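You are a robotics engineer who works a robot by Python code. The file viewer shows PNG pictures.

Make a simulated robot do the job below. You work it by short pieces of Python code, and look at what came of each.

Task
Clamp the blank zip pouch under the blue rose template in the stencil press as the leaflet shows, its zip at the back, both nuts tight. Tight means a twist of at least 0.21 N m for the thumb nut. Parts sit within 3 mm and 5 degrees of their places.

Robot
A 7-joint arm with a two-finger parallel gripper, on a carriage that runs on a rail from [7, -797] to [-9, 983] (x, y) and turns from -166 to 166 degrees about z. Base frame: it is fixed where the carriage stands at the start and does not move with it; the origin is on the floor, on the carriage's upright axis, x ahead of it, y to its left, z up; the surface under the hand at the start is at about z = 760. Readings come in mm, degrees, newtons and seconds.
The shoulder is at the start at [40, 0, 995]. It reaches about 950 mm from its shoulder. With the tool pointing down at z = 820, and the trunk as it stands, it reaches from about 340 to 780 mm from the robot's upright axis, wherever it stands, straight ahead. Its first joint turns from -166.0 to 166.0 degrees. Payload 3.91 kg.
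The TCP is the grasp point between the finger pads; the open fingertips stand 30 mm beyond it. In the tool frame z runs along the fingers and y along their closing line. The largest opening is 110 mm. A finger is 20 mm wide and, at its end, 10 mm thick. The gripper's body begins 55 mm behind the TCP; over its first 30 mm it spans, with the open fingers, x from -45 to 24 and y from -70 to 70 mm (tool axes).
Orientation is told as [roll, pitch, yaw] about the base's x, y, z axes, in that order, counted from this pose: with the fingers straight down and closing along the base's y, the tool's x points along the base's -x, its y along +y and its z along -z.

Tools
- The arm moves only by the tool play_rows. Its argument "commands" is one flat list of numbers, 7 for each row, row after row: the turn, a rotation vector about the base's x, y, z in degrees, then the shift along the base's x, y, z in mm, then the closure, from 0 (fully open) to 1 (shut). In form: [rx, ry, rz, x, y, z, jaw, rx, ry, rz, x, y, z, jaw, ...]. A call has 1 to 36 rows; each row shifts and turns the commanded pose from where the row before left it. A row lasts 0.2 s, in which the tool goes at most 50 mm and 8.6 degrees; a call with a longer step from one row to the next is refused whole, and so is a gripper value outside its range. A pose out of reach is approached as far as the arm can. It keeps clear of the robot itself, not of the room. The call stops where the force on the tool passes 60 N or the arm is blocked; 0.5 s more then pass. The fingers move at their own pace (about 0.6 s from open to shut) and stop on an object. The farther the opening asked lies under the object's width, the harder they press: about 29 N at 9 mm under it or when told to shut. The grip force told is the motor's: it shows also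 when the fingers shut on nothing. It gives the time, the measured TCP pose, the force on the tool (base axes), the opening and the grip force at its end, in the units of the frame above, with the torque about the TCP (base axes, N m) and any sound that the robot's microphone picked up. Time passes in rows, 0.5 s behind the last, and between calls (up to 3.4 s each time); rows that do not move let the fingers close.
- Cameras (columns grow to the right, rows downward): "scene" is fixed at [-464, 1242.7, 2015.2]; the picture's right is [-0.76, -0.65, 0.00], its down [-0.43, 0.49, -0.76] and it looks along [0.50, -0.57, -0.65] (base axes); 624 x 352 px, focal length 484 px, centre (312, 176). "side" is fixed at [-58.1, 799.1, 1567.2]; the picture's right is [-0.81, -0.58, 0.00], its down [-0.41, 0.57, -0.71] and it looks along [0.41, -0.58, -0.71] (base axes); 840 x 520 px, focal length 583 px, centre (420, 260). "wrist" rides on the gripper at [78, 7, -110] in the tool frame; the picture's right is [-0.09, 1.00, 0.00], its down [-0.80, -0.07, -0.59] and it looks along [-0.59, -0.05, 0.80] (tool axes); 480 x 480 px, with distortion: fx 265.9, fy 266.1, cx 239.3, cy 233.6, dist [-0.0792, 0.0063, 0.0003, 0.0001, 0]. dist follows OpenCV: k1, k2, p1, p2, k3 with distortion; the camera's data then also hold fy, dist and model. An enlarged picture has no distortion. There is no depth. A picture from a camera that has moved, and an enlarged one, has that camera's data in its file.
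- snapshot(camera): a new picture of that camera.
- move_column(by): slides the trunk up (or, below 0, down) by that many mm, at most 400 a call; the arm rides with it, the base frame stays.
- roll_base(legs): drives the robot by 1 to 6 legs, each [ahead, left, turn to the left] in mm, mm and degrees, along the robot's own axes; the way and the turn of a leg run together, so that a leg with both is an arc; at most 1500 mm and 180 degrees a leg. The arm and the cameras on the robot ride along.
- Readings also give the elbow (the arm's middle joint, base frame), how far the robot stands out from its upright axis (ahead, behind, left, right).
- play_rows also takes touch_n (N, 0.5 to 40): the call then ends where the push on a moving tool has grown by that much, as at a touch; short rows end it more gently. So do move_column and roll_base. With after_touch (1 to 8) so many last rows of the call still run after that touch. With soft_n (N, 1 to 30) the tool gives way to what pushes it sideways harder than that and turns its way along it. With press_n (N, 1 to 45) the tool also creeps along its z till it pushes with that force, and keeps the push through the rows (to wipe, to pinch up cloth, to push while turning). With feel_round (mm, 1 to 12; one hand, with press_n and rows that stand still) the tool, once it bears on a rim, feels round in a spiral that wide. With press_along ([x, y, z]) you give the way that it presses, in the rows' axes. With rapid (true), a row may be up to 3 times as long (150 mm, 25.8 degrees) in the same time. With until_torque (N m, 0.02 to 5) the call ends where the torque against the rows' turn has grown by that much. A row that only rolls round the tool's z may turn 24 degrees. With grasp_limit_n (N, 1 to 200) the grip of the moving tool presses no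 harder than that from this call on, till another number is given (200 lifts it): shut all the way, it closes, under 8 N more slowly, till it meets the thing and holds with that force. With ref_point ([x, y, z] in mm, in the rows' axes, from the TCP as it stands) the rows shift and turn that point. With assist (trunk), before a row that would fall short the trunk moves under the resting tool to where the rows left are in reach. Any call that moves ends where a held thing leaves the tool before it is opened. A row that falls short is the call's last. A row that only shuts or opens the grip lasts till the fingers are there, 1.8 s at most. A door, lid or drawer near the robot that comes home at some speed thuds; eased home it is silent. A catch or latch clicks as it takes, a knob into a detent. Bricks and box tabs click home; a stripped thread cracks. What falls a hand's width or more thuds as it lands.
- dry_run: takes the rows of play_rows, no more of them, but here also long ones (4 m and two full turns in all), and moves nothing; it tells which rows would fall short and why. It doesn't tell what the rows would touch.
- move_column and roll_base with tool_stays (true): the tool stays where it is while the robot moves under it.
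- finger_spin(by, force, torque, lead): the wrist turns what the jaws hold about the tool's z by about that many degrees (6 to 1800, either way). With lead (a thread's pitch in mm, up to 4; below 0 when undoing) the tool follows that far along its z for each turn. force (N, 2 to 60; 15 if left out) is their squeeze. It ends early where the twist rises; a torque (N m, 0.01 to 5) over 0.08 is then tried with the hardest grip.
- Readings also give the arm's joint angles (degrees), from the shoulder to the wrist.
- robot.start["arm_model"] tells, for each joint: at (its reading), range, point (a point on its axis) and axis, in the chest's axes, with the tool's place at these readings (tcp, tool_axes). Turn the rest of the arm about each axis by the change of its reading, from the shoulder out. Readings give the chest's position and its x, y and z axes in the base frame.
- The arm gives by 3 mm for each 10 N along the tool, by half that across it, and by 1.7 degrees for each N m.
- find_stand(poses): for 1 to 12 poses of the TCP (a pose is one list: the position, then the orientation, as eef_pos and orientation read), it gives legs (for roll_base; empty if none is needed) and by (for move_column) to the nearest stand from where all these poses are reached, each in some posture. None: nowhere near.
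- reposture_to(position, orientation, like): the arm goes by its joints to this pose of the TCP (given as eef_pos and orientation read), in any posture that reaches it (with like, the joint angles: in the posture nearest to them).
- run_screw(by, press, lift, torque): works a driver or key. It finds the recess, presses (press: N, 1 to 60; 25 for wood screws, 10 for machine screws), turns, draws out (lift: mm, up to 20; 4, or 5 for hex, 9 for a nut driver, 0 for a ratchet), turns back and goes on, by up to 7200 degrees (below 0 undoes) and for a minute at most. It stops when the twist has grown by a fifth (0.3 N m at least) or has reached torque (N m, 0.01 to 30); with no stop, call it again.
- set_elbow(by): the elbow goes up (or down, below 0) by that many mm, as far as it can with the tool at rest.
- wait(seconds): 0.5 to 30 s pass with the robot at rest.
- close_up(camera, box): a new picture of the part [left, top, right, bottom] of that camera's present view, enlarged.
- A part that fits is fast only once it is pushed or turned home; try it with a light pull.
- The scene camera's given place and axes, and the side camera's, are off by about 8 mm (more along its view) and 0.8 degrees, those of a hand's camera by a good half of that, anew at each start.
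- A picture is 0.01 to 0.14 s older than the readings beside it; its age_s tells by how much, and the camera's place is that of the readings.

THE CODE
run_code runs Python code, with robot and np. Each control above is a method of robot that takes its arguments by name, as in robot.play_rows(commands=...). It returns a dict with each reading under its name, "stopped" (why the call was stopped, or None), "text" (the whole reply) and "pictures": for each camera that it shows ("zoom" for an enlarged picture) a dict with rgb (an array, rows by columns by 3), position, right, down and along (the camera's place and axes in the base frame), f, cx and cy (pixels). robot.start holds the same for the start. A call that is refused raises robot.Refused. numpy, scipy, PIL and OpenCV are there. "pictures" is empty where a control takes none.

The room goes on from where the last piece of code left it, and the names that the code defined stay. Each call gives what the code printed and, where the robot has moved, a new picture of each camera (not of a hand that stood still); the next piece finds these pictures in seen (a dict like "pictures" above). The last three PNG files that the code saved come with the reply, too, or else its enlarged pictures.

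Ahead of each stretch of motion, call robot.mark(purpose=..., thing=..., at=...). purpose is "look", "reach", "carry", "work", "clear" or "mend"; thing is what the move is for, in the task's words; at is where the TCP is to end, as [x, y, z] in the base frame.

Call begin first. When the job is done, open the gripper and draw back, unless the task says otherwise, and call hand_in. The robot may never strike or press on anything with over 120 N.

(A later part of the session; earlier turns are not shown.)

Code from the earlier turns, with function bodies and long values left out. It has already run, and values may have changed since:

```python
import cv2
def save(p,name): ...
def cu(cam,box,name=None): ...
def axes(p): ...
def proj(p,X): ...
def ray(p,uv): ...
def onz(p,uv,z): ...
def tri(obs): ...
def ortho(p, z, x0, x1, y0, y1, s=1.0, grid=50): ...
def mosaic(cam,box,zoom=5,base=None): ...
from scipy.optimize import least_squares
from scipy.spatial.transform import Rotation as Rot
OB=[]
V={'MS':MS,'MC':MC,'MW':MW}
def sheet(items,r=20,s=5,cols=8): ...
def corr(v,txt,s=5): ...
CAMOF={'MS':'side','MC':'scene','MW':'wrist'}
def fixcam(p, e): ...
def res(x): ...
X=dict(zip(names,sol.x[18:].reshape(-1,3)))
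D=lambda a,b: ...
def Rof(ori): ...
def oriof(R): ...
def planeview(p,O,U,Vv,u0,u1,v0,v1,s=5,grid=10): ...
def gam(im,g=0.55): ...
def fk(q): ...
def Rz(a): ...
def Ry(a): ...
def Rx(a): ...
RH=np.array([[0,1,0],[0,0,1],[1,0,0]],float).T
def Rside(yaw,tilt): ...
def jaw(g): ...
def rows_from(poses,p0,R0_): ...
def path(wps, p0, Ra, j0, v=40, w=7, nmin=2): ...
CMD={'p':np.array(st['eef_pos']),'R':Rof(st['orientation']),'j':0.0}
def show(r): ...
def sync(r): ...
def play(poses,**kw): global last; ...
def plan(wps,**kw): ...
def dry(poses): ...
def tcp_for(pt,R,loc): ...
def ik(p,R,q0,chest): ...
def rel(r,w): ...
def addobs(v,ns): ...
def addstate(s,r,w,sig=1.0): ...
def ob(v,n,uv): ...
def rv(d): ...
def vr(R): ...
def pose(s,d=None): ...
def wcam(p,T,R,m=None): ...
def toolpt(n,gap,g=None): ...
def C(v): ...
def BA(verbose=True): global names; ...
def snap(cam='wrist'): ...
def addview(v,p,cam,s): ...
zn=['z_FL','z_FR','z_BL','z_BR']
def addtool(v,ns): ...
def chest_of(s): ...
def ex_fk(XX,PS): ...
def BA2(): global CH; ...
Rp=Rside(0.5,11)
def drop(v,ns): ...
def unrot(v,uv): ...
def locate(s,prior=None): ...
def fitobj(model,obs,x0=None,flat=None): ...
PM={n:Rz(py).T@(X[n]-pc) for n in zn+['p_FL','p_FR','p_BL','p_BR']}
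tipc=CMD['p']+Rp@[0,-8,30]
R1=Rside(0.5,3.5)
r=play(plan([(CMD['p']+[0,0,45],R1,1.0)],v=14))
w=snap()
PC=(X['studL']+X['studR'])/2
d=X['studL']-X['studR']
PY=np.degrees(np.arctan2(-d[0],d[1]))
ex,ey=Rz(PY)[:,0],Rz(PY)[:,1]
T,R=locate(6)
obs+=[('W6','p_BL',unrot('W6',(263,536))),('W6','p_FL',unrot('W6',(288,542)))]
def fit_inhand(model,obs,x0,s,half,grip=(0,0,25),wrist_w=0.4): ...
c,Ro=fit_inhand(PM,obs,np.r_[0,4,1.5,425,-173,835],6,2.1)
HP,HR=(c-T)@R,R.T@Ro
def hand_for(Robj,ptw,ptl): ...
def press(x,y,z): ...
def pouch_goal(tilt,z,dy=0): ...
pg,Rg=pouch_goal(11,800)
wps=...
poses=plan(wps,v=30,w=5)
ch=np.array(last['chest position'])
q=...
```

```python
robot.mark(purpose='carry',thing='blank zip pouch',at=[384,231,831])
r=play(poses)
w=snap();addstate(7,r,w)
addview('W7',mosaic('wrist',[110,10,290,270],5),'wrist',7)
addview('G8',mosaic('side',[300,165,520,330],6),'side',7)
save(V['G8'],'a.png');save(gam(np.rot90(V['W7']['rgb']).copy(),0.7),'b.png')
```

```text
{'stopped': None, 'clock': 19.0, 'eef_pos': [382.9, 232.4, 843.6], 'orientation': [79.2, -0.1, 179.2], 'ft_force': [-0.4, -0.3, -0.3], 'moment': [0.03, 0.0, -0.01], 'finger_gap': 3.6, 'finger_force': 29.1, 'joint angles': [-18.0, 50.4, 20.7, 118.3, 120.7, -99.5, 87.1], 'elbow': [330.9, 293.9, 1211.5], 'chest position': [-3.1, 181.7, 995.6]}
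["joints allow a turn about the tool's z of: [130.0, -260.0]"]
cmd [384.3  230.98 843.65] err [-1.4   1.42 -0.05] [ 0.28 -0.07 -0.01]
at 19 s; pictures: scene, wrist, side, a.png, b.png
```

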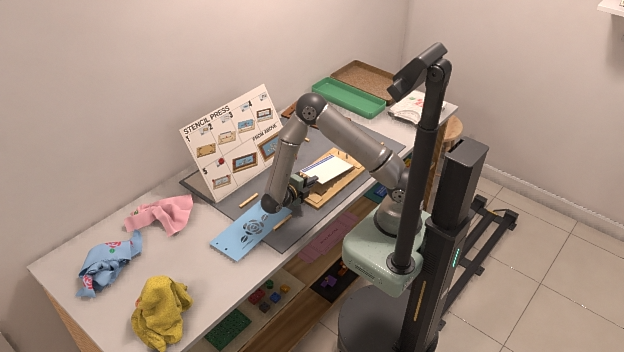

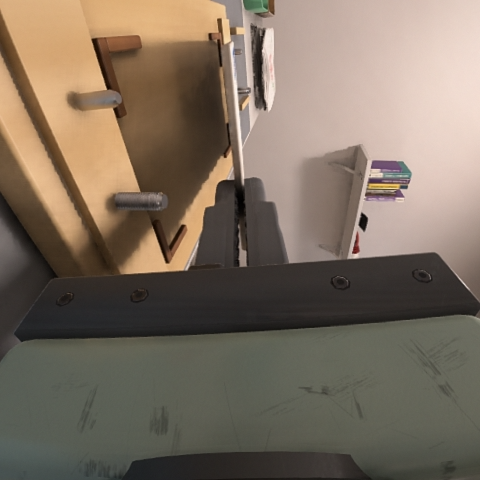

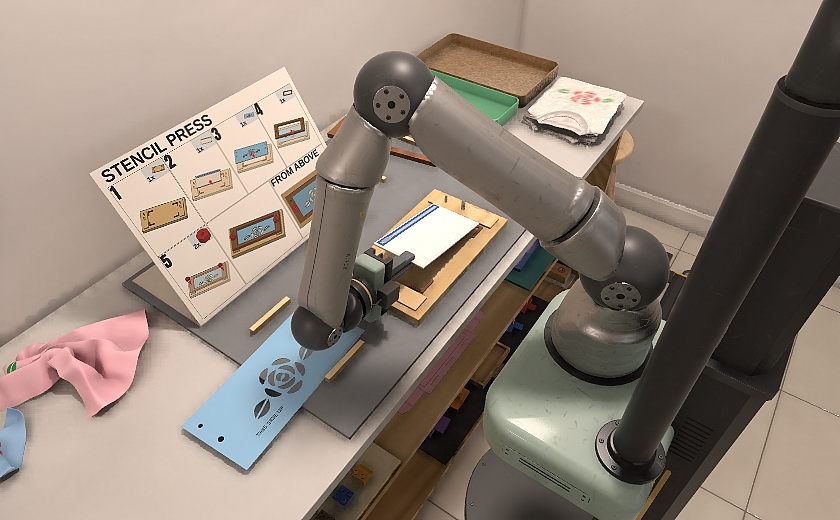

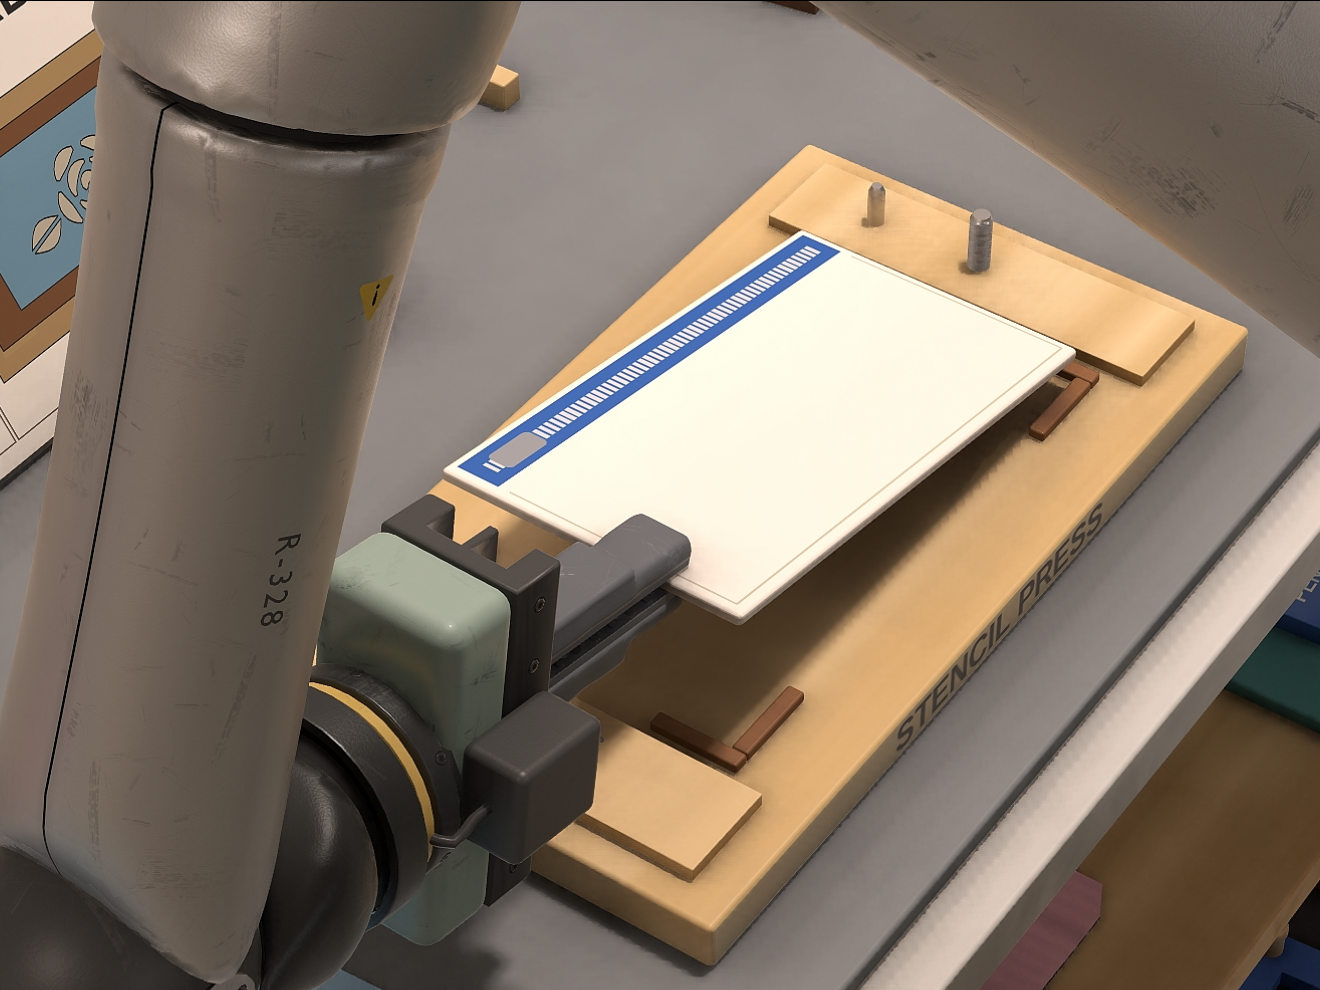

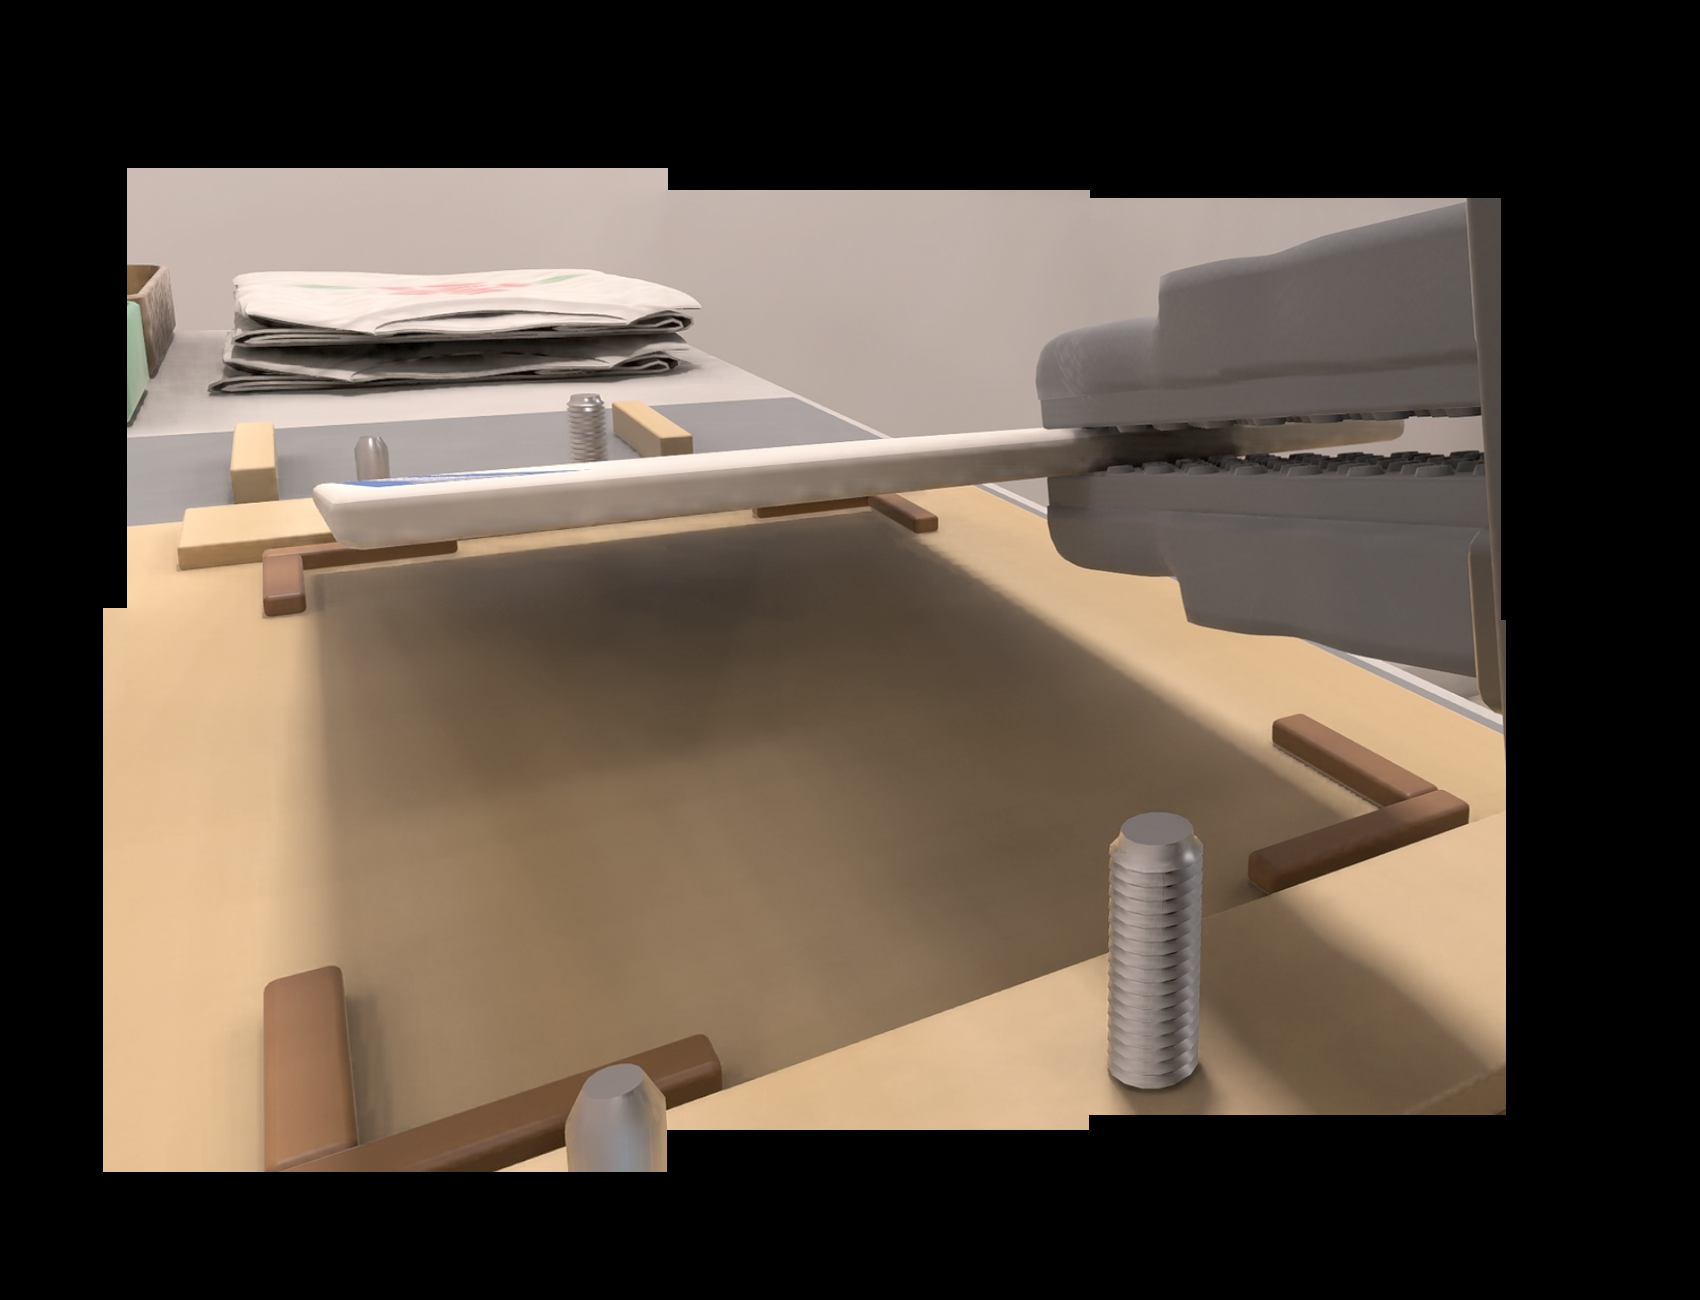

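```python
for n,uv in {'studL':(1156.5,828),'pinL':(613.5,1081),'studR':(585.5,396),'pinR':(371,437),'lR_Bi':(178,547)}.items(): ob('W7',n,unrot('W7',uv))
obs=[('G8',n,np.array(uv,float)) for n,uv in zip(zn+['p_BR','p_FR','p_FL','p_BL'],[(457.5,467),(497.5,487),(803,234.5),(839.5,251.5),(1076,350),(739,617),(441,471),(802,228.5)])]
obs+=[('W7','p_BL',unrot('W7',(311.5,486))),('W7','p_FL',unrot('W7',(333,492)))]
save(sheet(obs+[o for o in OB if o[0]=='W7'],r=20,s=5),'a.png')
BA2()
PC=(X['studL']+X['studR'])/2;d=X['studL']-X['studR'];PY=np.degrees(np.arctan2(-d[0],d[1]));ex,ey=Rz(PY)[:,0],Rz(PY)[:,1];print(PC,PY,X['lR_Bi'],X['pinL'],X['pinR'])
T,R=locate(7)
c,Ro=fit_inhand(PM,obs,np.r_[vr(R@HR),T+R@HP],7,2.1)
print('in hand now',(c-T)@R,vr(RH@R.T@Ro),'before',HP,vr(RH@HR))
def inpress(p): return (np.array(p)-[PC[0],PC[1],0])@Rz(PY)
for cc,RR in ((c,Ro),(T+R@HP,R@HR)): print([inpress(cc+RR@[a,b,-4.2]) for a in(100,-100) for b in (55,-55)])
```

```text
state 0 [ 485.62   72.19 1083.09] [ 0.01 -0.05 -0.12  0.12 -1.51  0.29] [ 0.05  0.08 -0.03 -1.3   0.03 -0.4 ]
state 1 [ 483.76  253.45 1082.9 ] [-0.02 -0.05 -0.14  0.46 -0.45  0.9 ] [-0.07  0.01 -0.01 -0.55 -0.96 -1.19]
state 2 [ 260.5  -192.27  869.96] [-0.    0.05 -0.04 -0.3  -0.17  0.26] [-0.    0.02 -0.02 -0.56 -0.3  -1.21]
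state 3 [ 280.23 -191.93  795.92] [ 0.03 -0.1  -0.05  0.53  0.67  0.72] [ 0.03  0.03  0.03 -0.47  0.1  -0.83]
state 4 [ 301.43 -194.97  793.63] [ 0.06 -0.1  -0.07 -1.47 -0.07 -0.17] [-0.06  0.04 -0.01 -1.19 -0.61 -0.2 ]
state 5 [ 307.07 -195.38  792.38] [ 0.01 -0.02 -0.04 -0.23  0.02 -0.12] [-0.01 -0.01  0.01  0.54  0.23 -0.23]
state 6 [ 306.56 -194.29  841.42] [ 0.02 -0.11 -0.06 -0.04 -0.69  0.22] [-0.   -0.04 -0.04 -1.01 -0.63  0.73]
state 7 [382.77 232.36 843.89] [-0.09  0.01 -0.06 -0.13 -0.04  0.29] [-0.1   0.01 -0.04 -0.88 -0.07 -0.12]
cost 96.32745903015379 629 {'side': array([0.21, 0.2 , 0.34, 1.95, 1.61, 6.99]), 'scene': array([ -0.42,   0.32,  -0.35,  10.93,  -3.18, -12.44])} {'mount': array([-0.42, -0.47, -0.11, -5.13, -2.77,  1.31]), 'nom': array([-0.14, -0.08,  0.05,  0.01,  0.43,  0.05]), 'pad': array([ 9.67, 30.02,  0.85]), 'scr': array([ 23.44, -64.04,  45.93,  25.18])}
[404.   116.52 814.31] 0.47850730615303905 [479.83   5.03 791.61] [444.95 246.9  807.82] [447.09 -13.19 807.81]
state 7 [382.75 232.3  843.84] [ 79.3   -0.1  179.15] vs cmd [-1.54  1.33  0.19] [ 0.18 -0.06 -0.06] vs fk [0.4  0.5  0.91] res 0.8866489272086755
res [-0.2  0.1  1.8  0.7 -0.9  0.9  1.9  0.2  0.1 -0.7  0.2 -0.1 -1.9 -2.7 -2.4 -0.7  1.1  0.5  0.5 -0.7 -0.2]
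in hand now [ 21.47   1.64 118.03] [0.24 0.32 1.36] before [ 21.33   1.27 118.49] [-0.07  0.48  1.27]
[array([ 53.53, -98.18, 800.63]), array([-56.47, -98.1 , 799.88]), array([ 53.41,  98.13, 838.86]), array([-56.58,  98.21, 838.11])]
[array([ 53.21, -98.52, 799.59]), array([-56.79, -98.39, 799.46]), array([ 53.4 ,  97.68, 838.38]), array([-56.6 ,  97.81, 838.25])]
at 19 s; pictures: a.png
```

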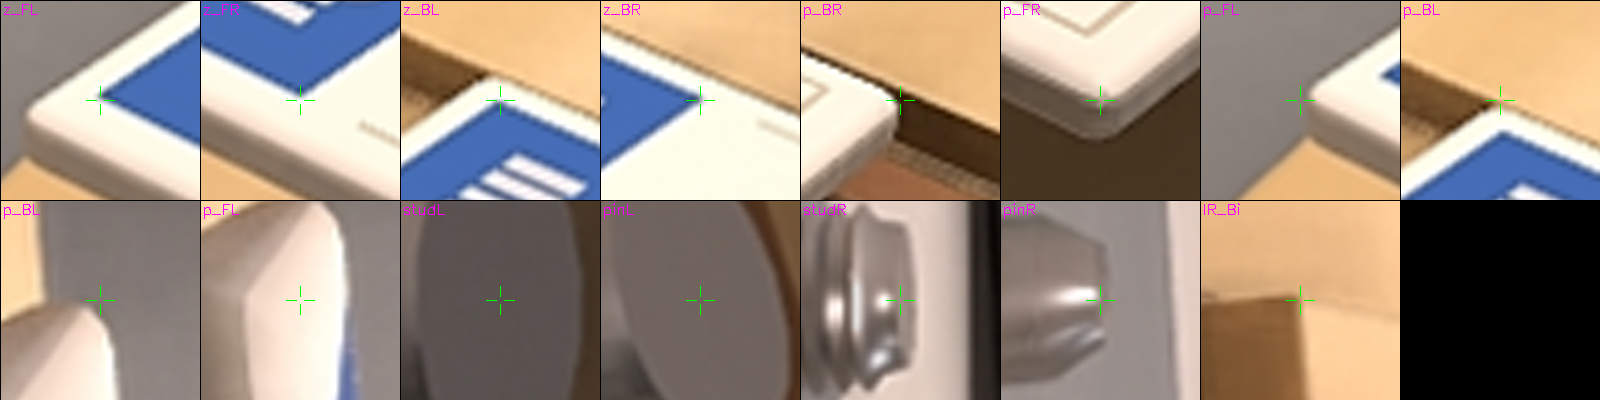

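```python
HP=(HP+(c-T)@R)/2;HR=Rot.from_matrix([HR,R.T@Ro]).mean().as_matrix()
p0=CMD['p'].copy();Rg=CMD['R']
poses=[(p0+d,Rg,1) for d in ([0.9,-0.8,-2],[1.6,-1.5,-5],[1.6,-1.5,-7.5],[1.6,-1.5,-9.8],[1.6,-1.5,-11.2],[1.6,-1.5,-12])]
r=play(poses)
w=snap();addstate(8,r,w)
addview('W8',mosaic('wrist',[110,10,290,270],5),'wrist',8)
addview('G9',mosaic('side',[300,165,520,330],6),'side',8)
new=addobs('W8',['studL','pinL','studR','pinR'])
save(V['G9'],'a.png');save(gam(np.rot90(V['W8']['rgb']).copy(),0.7),'b.png')
```

```text
{'stopped': None, 'clock': 20.4, 'eef_pos': [385.1, 229.1, 831.7], 'orientation': [79.5, -0.1, 179.1], 'ft_force': [-0.8, 0.1, 0.0], 'moment': [-0.16, 0.04, 0.0], 'finger_gap': 3.6, 'finger_force': 28.9, 'joint angles': [-18.1, 52.2, 19.9, 117.6, 120.0, -98.9, 87.7], 'elbow': [339.0, 293.6, 1202.0], 'chest position': [-3.2, 181.8, 995.6]}
["joints allow a turn about the tool's z of: [130.0, -260.0]"]
cmd [385.9  229.48 831.65] err [-0.8  -0.38  0.05] [-0.02 -0.06 -0.11]
at 20 s; pictures: scene, wrist, side, a.png, b.png
```

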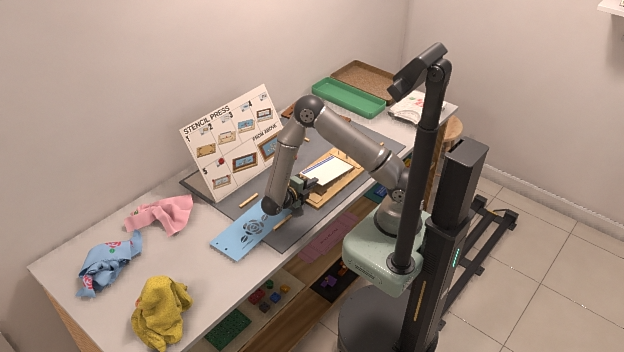

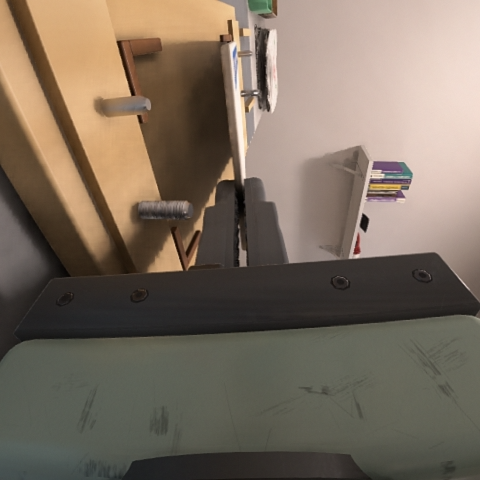

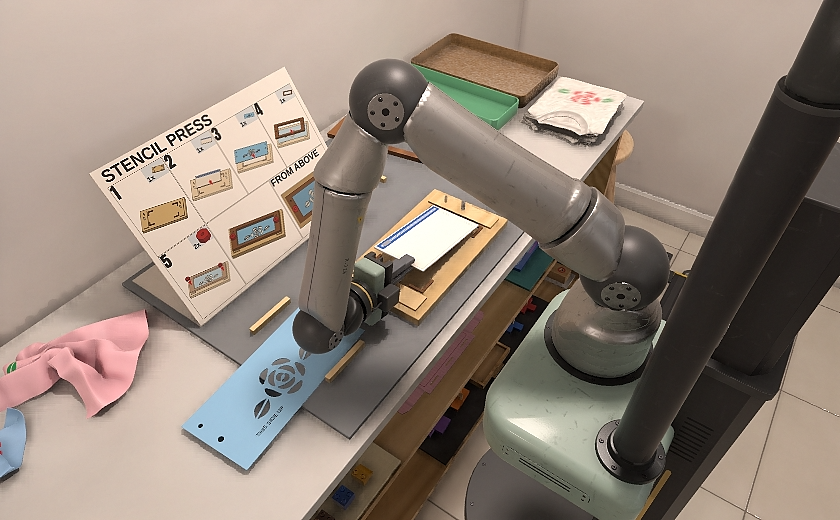

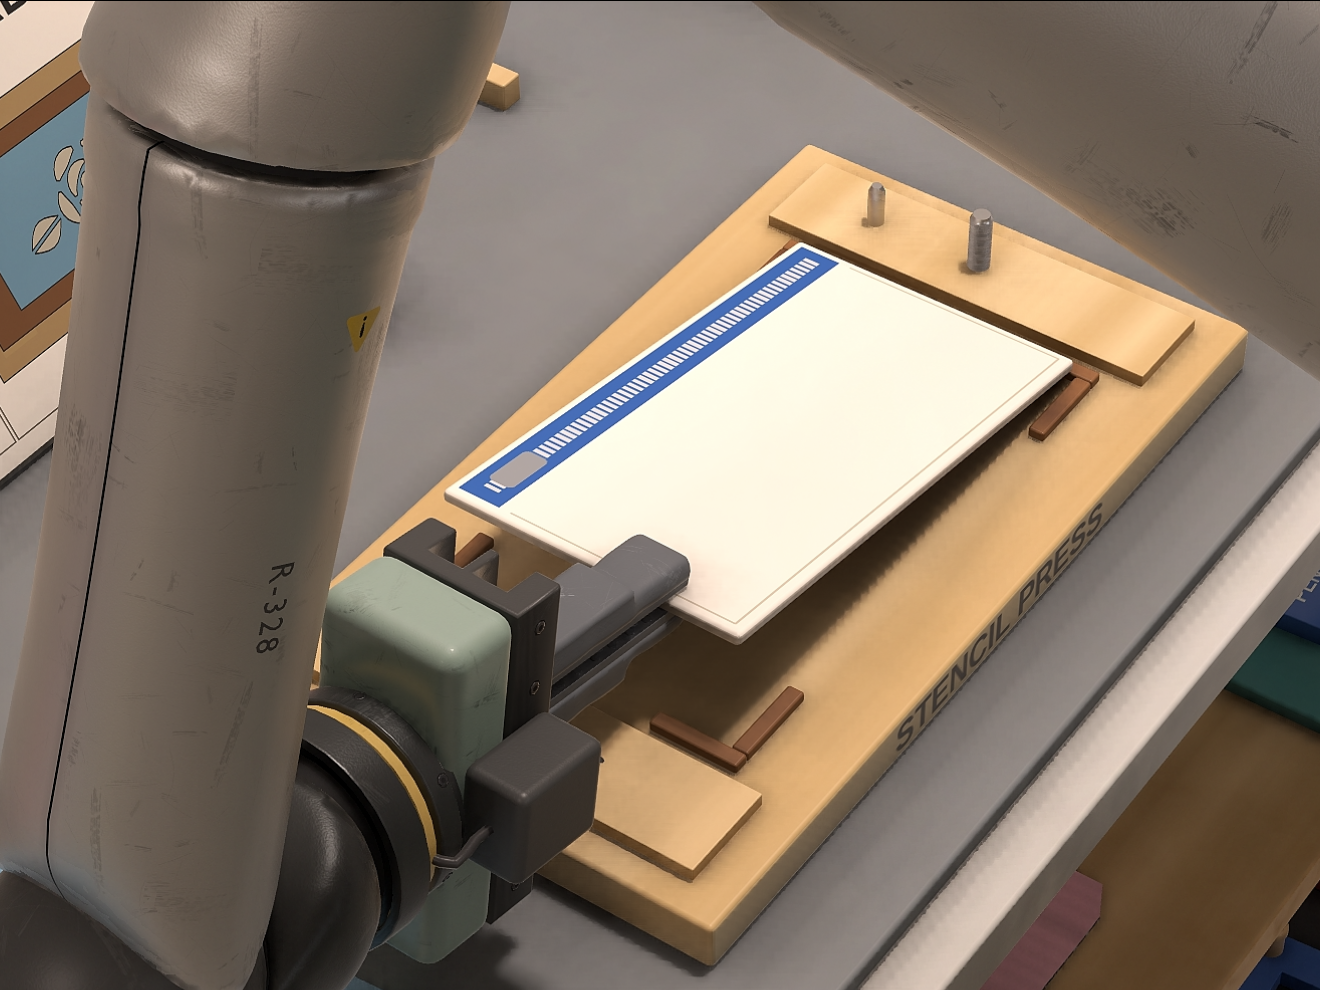

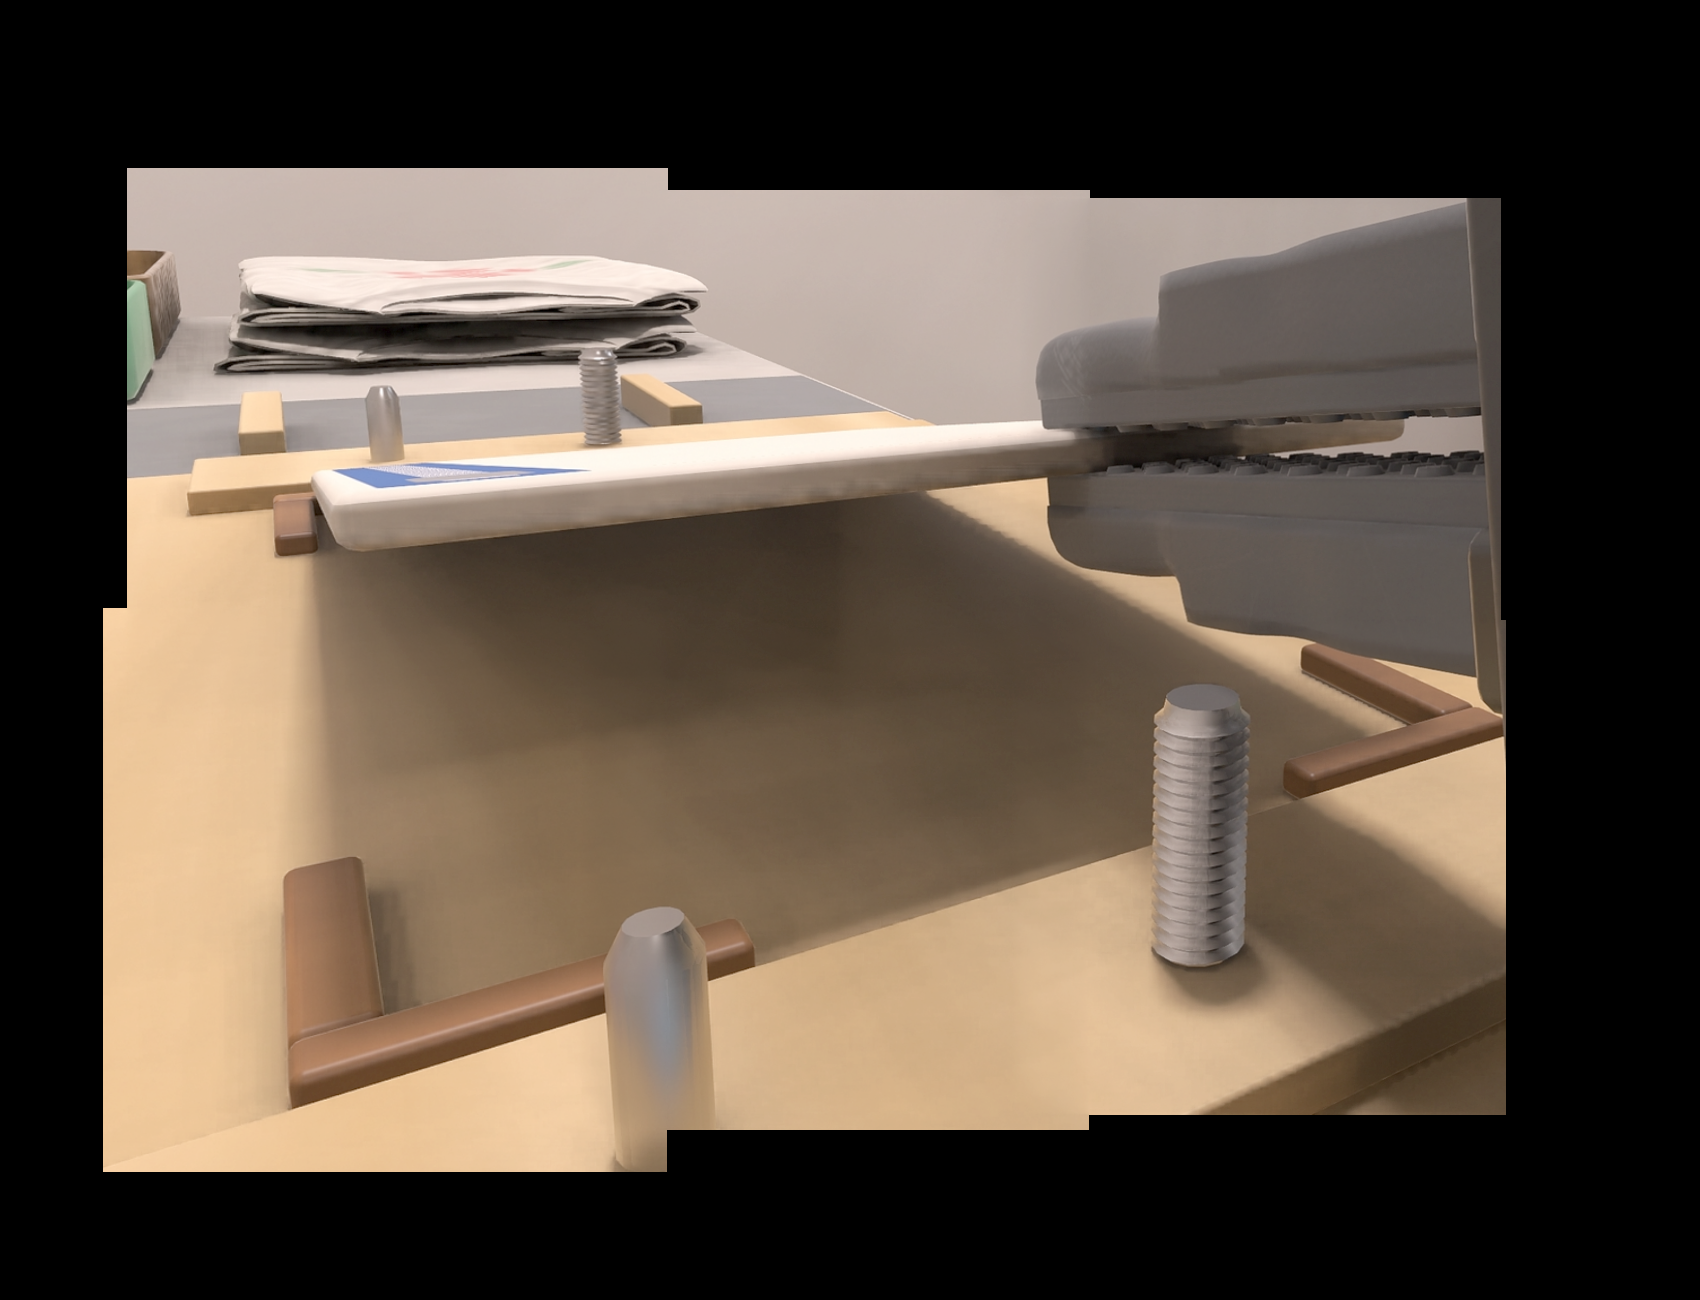

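```python
for n,uv in {'studL':(1202.5,696.5),'pinL':(654,922),'studR':(598.5,348),'pinR':(382,386.5),'lR_Bi':(187.5,491)}.items(): ob('W8',n,unrot('W8',uv))
T,R=locate(8)
obs=[('G9',n,np.array(uv,float)) for n,uv in zip(zn+['p_BR','p_FR','p_FL','p_BL'],[(459,486),(498.5,506.5),(802,246),(838.5,263),(1073,361),(739,637),(443,491),(801,240)])]
obs+=[('W8',n,unrot('W8',uv)) for n,uv in {'z_FL':(377,488),'z_FR':(591,470),'z_BL':(330,470.5),'p_BL':(309,472)}.items()]
save(sheet(obs,r=20,s=5),'a.png')
c,Ro=fit_inhand(PM,obs,np.r_[vr(R@HR),T+R@HP],8,2.1,wrist_w=1)
print('in hand now',(c-T)@R,vr(RH@R.T@Ro),'before',HP,vr(RH@HR))
for cc,RR in ((c,Ro),(T+R@HP,R@HR)): print([inpress(cc+RR@[a,b,-4.2]) for a in(100,-100) for b in (55,-55)])
save(cv2.resize(V['G9']['rgb'][200:460,750:1130],None,fx=4,fy=4,interpolation=cv2.INTER_CUBIC),'b.png')
save(gam(cv2.resize(np.rot90(V['W8']['rgb'])[420:600,220:500].copy(),None,fx=5,fy=5,interpolation=cv2.INTER_CUBIC),0.7),'c.png')
```

```text
state 8 [385.28 229.32 831.56] [ 79.49  -0.12 179.2 ] vs cmd [-0.62 -0.16 -0.08] [-0.01 -0.04 -0.01] vs fk [0.75 0.68 0.66] res 1.43225017360905
res [-0.1  0.2  2.  -0.6 -0.8  1.4  1.4  0.3 -0.2 -1.3 -1.6 -2.4 -2.1 -3.4 -2.3 -0.6  0.4 -0.6 -0.5  1.5  0.4  0.9  0.1 -0.5 -0.6]
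in hand now [ 22.05   2.75 118.85] [ 0.16 -0.4   1.29] before [ 21.4    1.46 118.26] [0.08 0.4  1.32]
[array([  56.65, -102.61,  791.13]), array([ -53.35, -102.55,  790.61]), array([ 56.61,  94.28, 826.23]), array([-53.39,  94.35, 825.71])]
[array([  56.05, -101.44,  788.54]), array([ -53.95, -101.44,  788.15]), array([ 55.92,  94.95, 826.38]), array([-54.08,  94.95, 825.99])]
at 20 s; pictures: a.png, b.png, c.png
```

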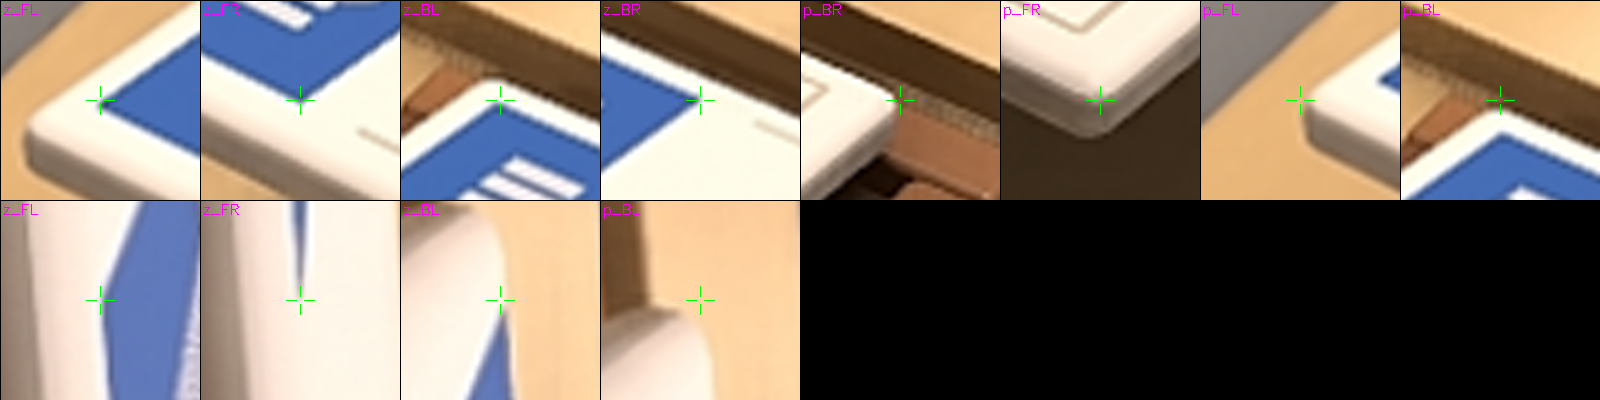

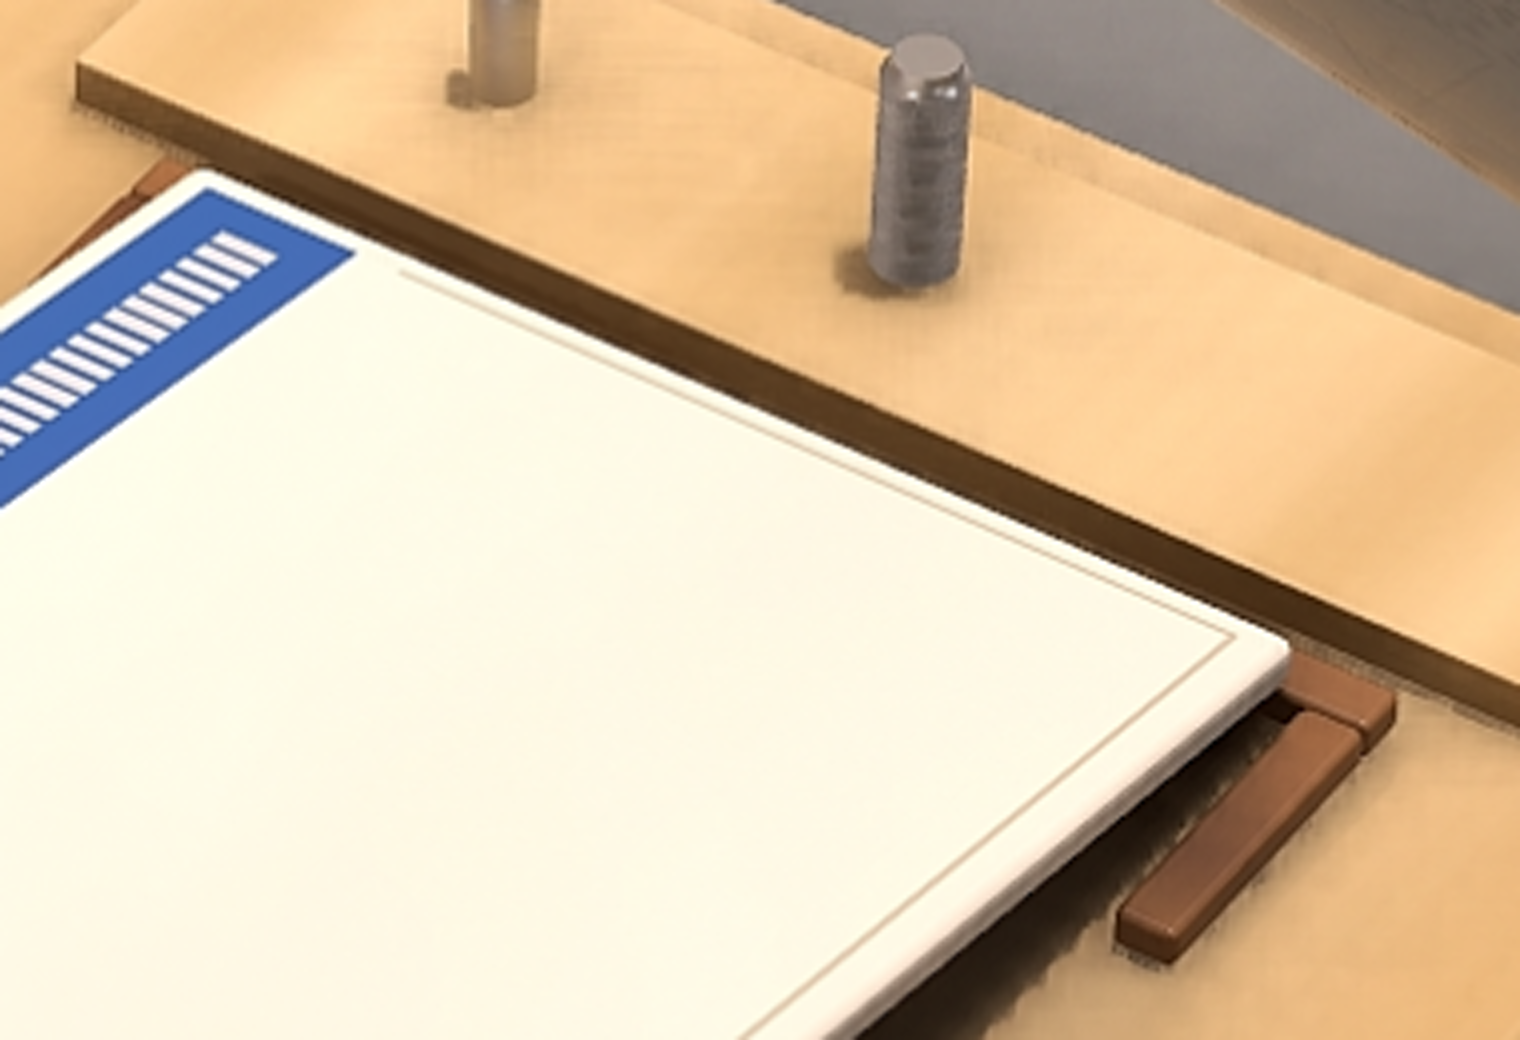

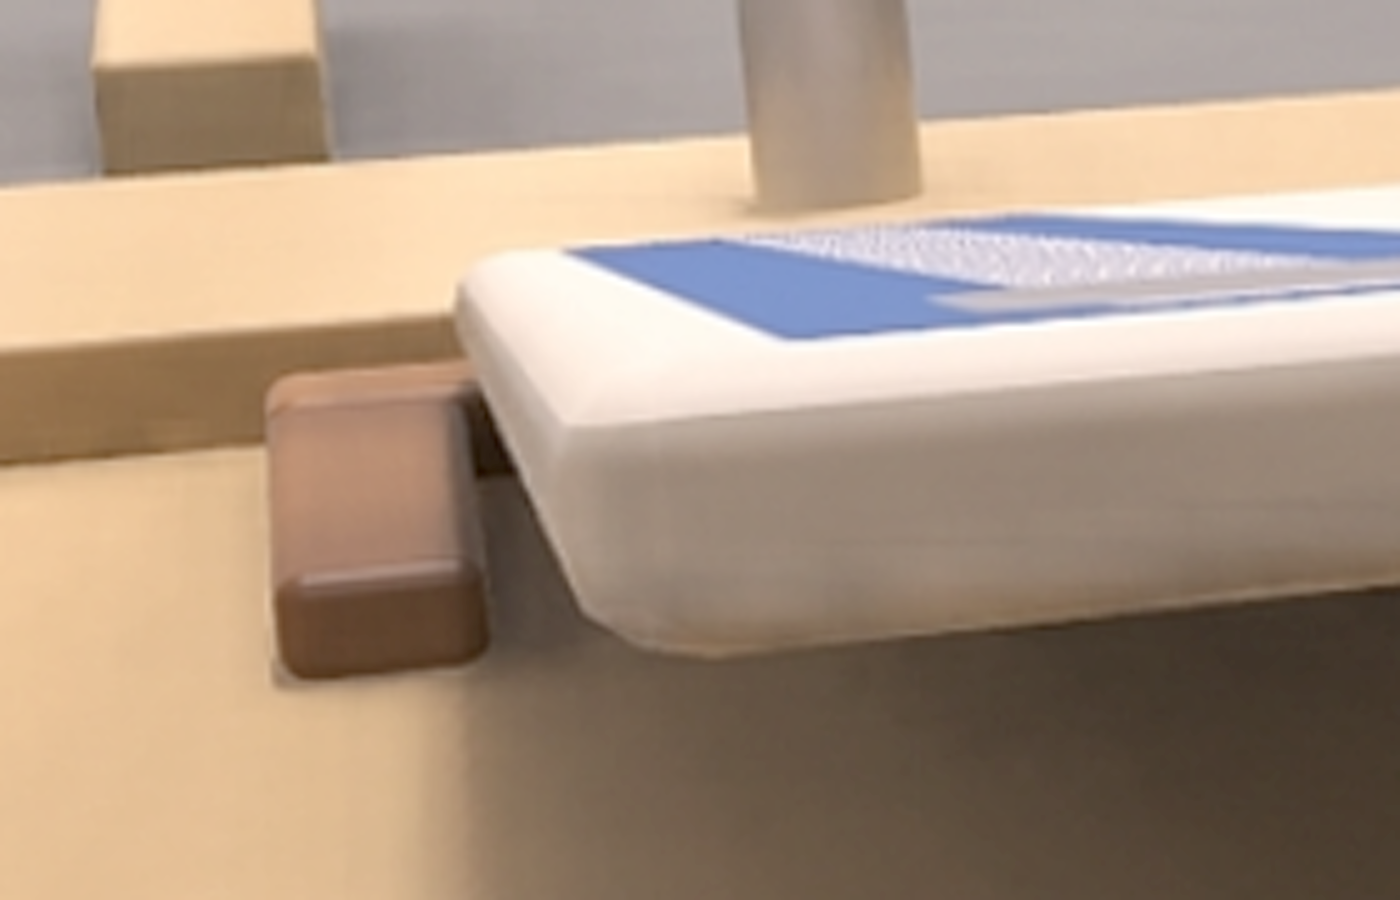

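```python
p0=CMD['p'].copy()
poses=[(p0+d,Rg,1) for d in ([-0.7,1.2,0],[-1.4,2.5,0],[-1.4,2.5,0])]
r=play(poses)
w=snap();addstate(9,r,w)
addview('W9',mosaic('wrist',[110,10,290,270],5),'wrist',9)
addview('G10',mosaic('side',[300,165,520,330],6),'side',9)
def track(v0,uv0,v1,guess=None,r=14,sr=25):
    a=cv2.getRectSubPix(V[v0]['rgb'],(2*r+1,2*r+1),tuple(map(float,uv0)))
    g=np.round(uv0 if guess is None else guess)
    b=cv2.getRectSubPix(V[v1]['rgb'],(2*(r+sr)+1,)*2,tuple(map(float,g)))
    m=cv2.matchTemplate(b,a,cv2.TM_CCOEFF_NORMED);m=cv2.resize(m,None,fx=9,fy=9,interpolation=cv2.INTER_CUBIC)
    _,mx,_,loc=cv2.minMaxLoc(m)
    if mx<0.8: print('weak',uv0,mx)
    return g+(np.array(loc)+0.5)/9-0.5-sr
for o in [o for o in OB if o[0]=='W8']: ob('W9',o[1],track('W8',o[2],'W9',r=40 if o[1][-1]=='L' else 14,sr=60))
T,R=locate(9)
obs=[(v1,n,track(v,uv,v1)) for (v,n,uv) in obs if n[0]=='z' or n in('p_BR',) for v1 in [{'G9':'G10','W8':'W9'}[v]]]
c,Ro=fit_inhand(PM,obs,np.r_[vr(R@HR),T+R@HP],9,2.1,wrist_w=.5)
print('in hand now',(c-T)@R,vr(RH@R.T@Ro),'before',HP,vr(RH@HR))
for cc,RR in ((c,Ro),(T+R@HP,R@HR)): print([inpress(cc+RR@[a,b,-4.2]) for a in(100,-100) for b in (55,-55)])
save(cv2.resize(V['G10']['rgb'][200:460,750:1130],None,fx=3,fy=3,interpolation=cv2.INTER_CUBIC),'b.png')
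save(gam(np.rot90(V['W9']['rgb'])[300:1170,120:1500].copy(),0.7),'c.png')
```

```text
{'stopped': None, 'clock': 21.1, 'eef_pos': [385.0, 232.1, 831.5], 'orientation': [79.1, 0.0, 179.1], 'ft_force': [-0.2, 0.2, -0.7], 'moment': [0.04, 0.04, 0.01], 'finger_gap': 3.6, 'finger_force': 28.5, 'joint angles': [-18.2, 52.1, 20.1, 117.5, 120.2, -98.8, 87.7], 'elbow': [337.9, 295.1, 1199.6], 'chest position': [-3.2, 181.7, 995.6]}
["joints allow a turn about the tool's z of: [130.0, -260.0]"]
cmd [384.5  231.98 831.65] err [ 0.5   0.12 -0.15] [ 0.38 -0.17 -0.11]
state 9 [384.88 231.78 831.22] [ 79.15  -0.04 179.23] vs cmd [ 0.39 -0.2  -0.42] [ 0.33 -0.13  0.02] vs fk [0.63 0.87 0.23] res 1.2334862017097052
weak [1073.  361.] 0.7017180919647217
res [-0.8  0.5  1.4 -0.6 -0.3  0.4  1.5 -0.8 -8.6  5.6 -0.2 -0.4 -0.5  0.6  0.6 -0.6  0.4]
in hand now [ 22.09   2.63 118.91] [ 0.06 -0.28  1.25] before [ 21.4    1.46 118.26] [0.08 0.4  1.32]
[array([ 56.42, -99.88, 789.17]), array([-53.58, -99.82, 788.68]), array([ 56.36,  96.73, 825.85]), array([-53.64,  96.79, 825.36])]
[array([ 55.87, -98.67, 787.02]), array([-54.13, -98.73, 786.46]), array([ 55.57,  97.48, 826.04]), array([-54.43,  97.43, 825.48])]
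at 21 s; pictures: scene, wrist, side, b.png, c.png
```

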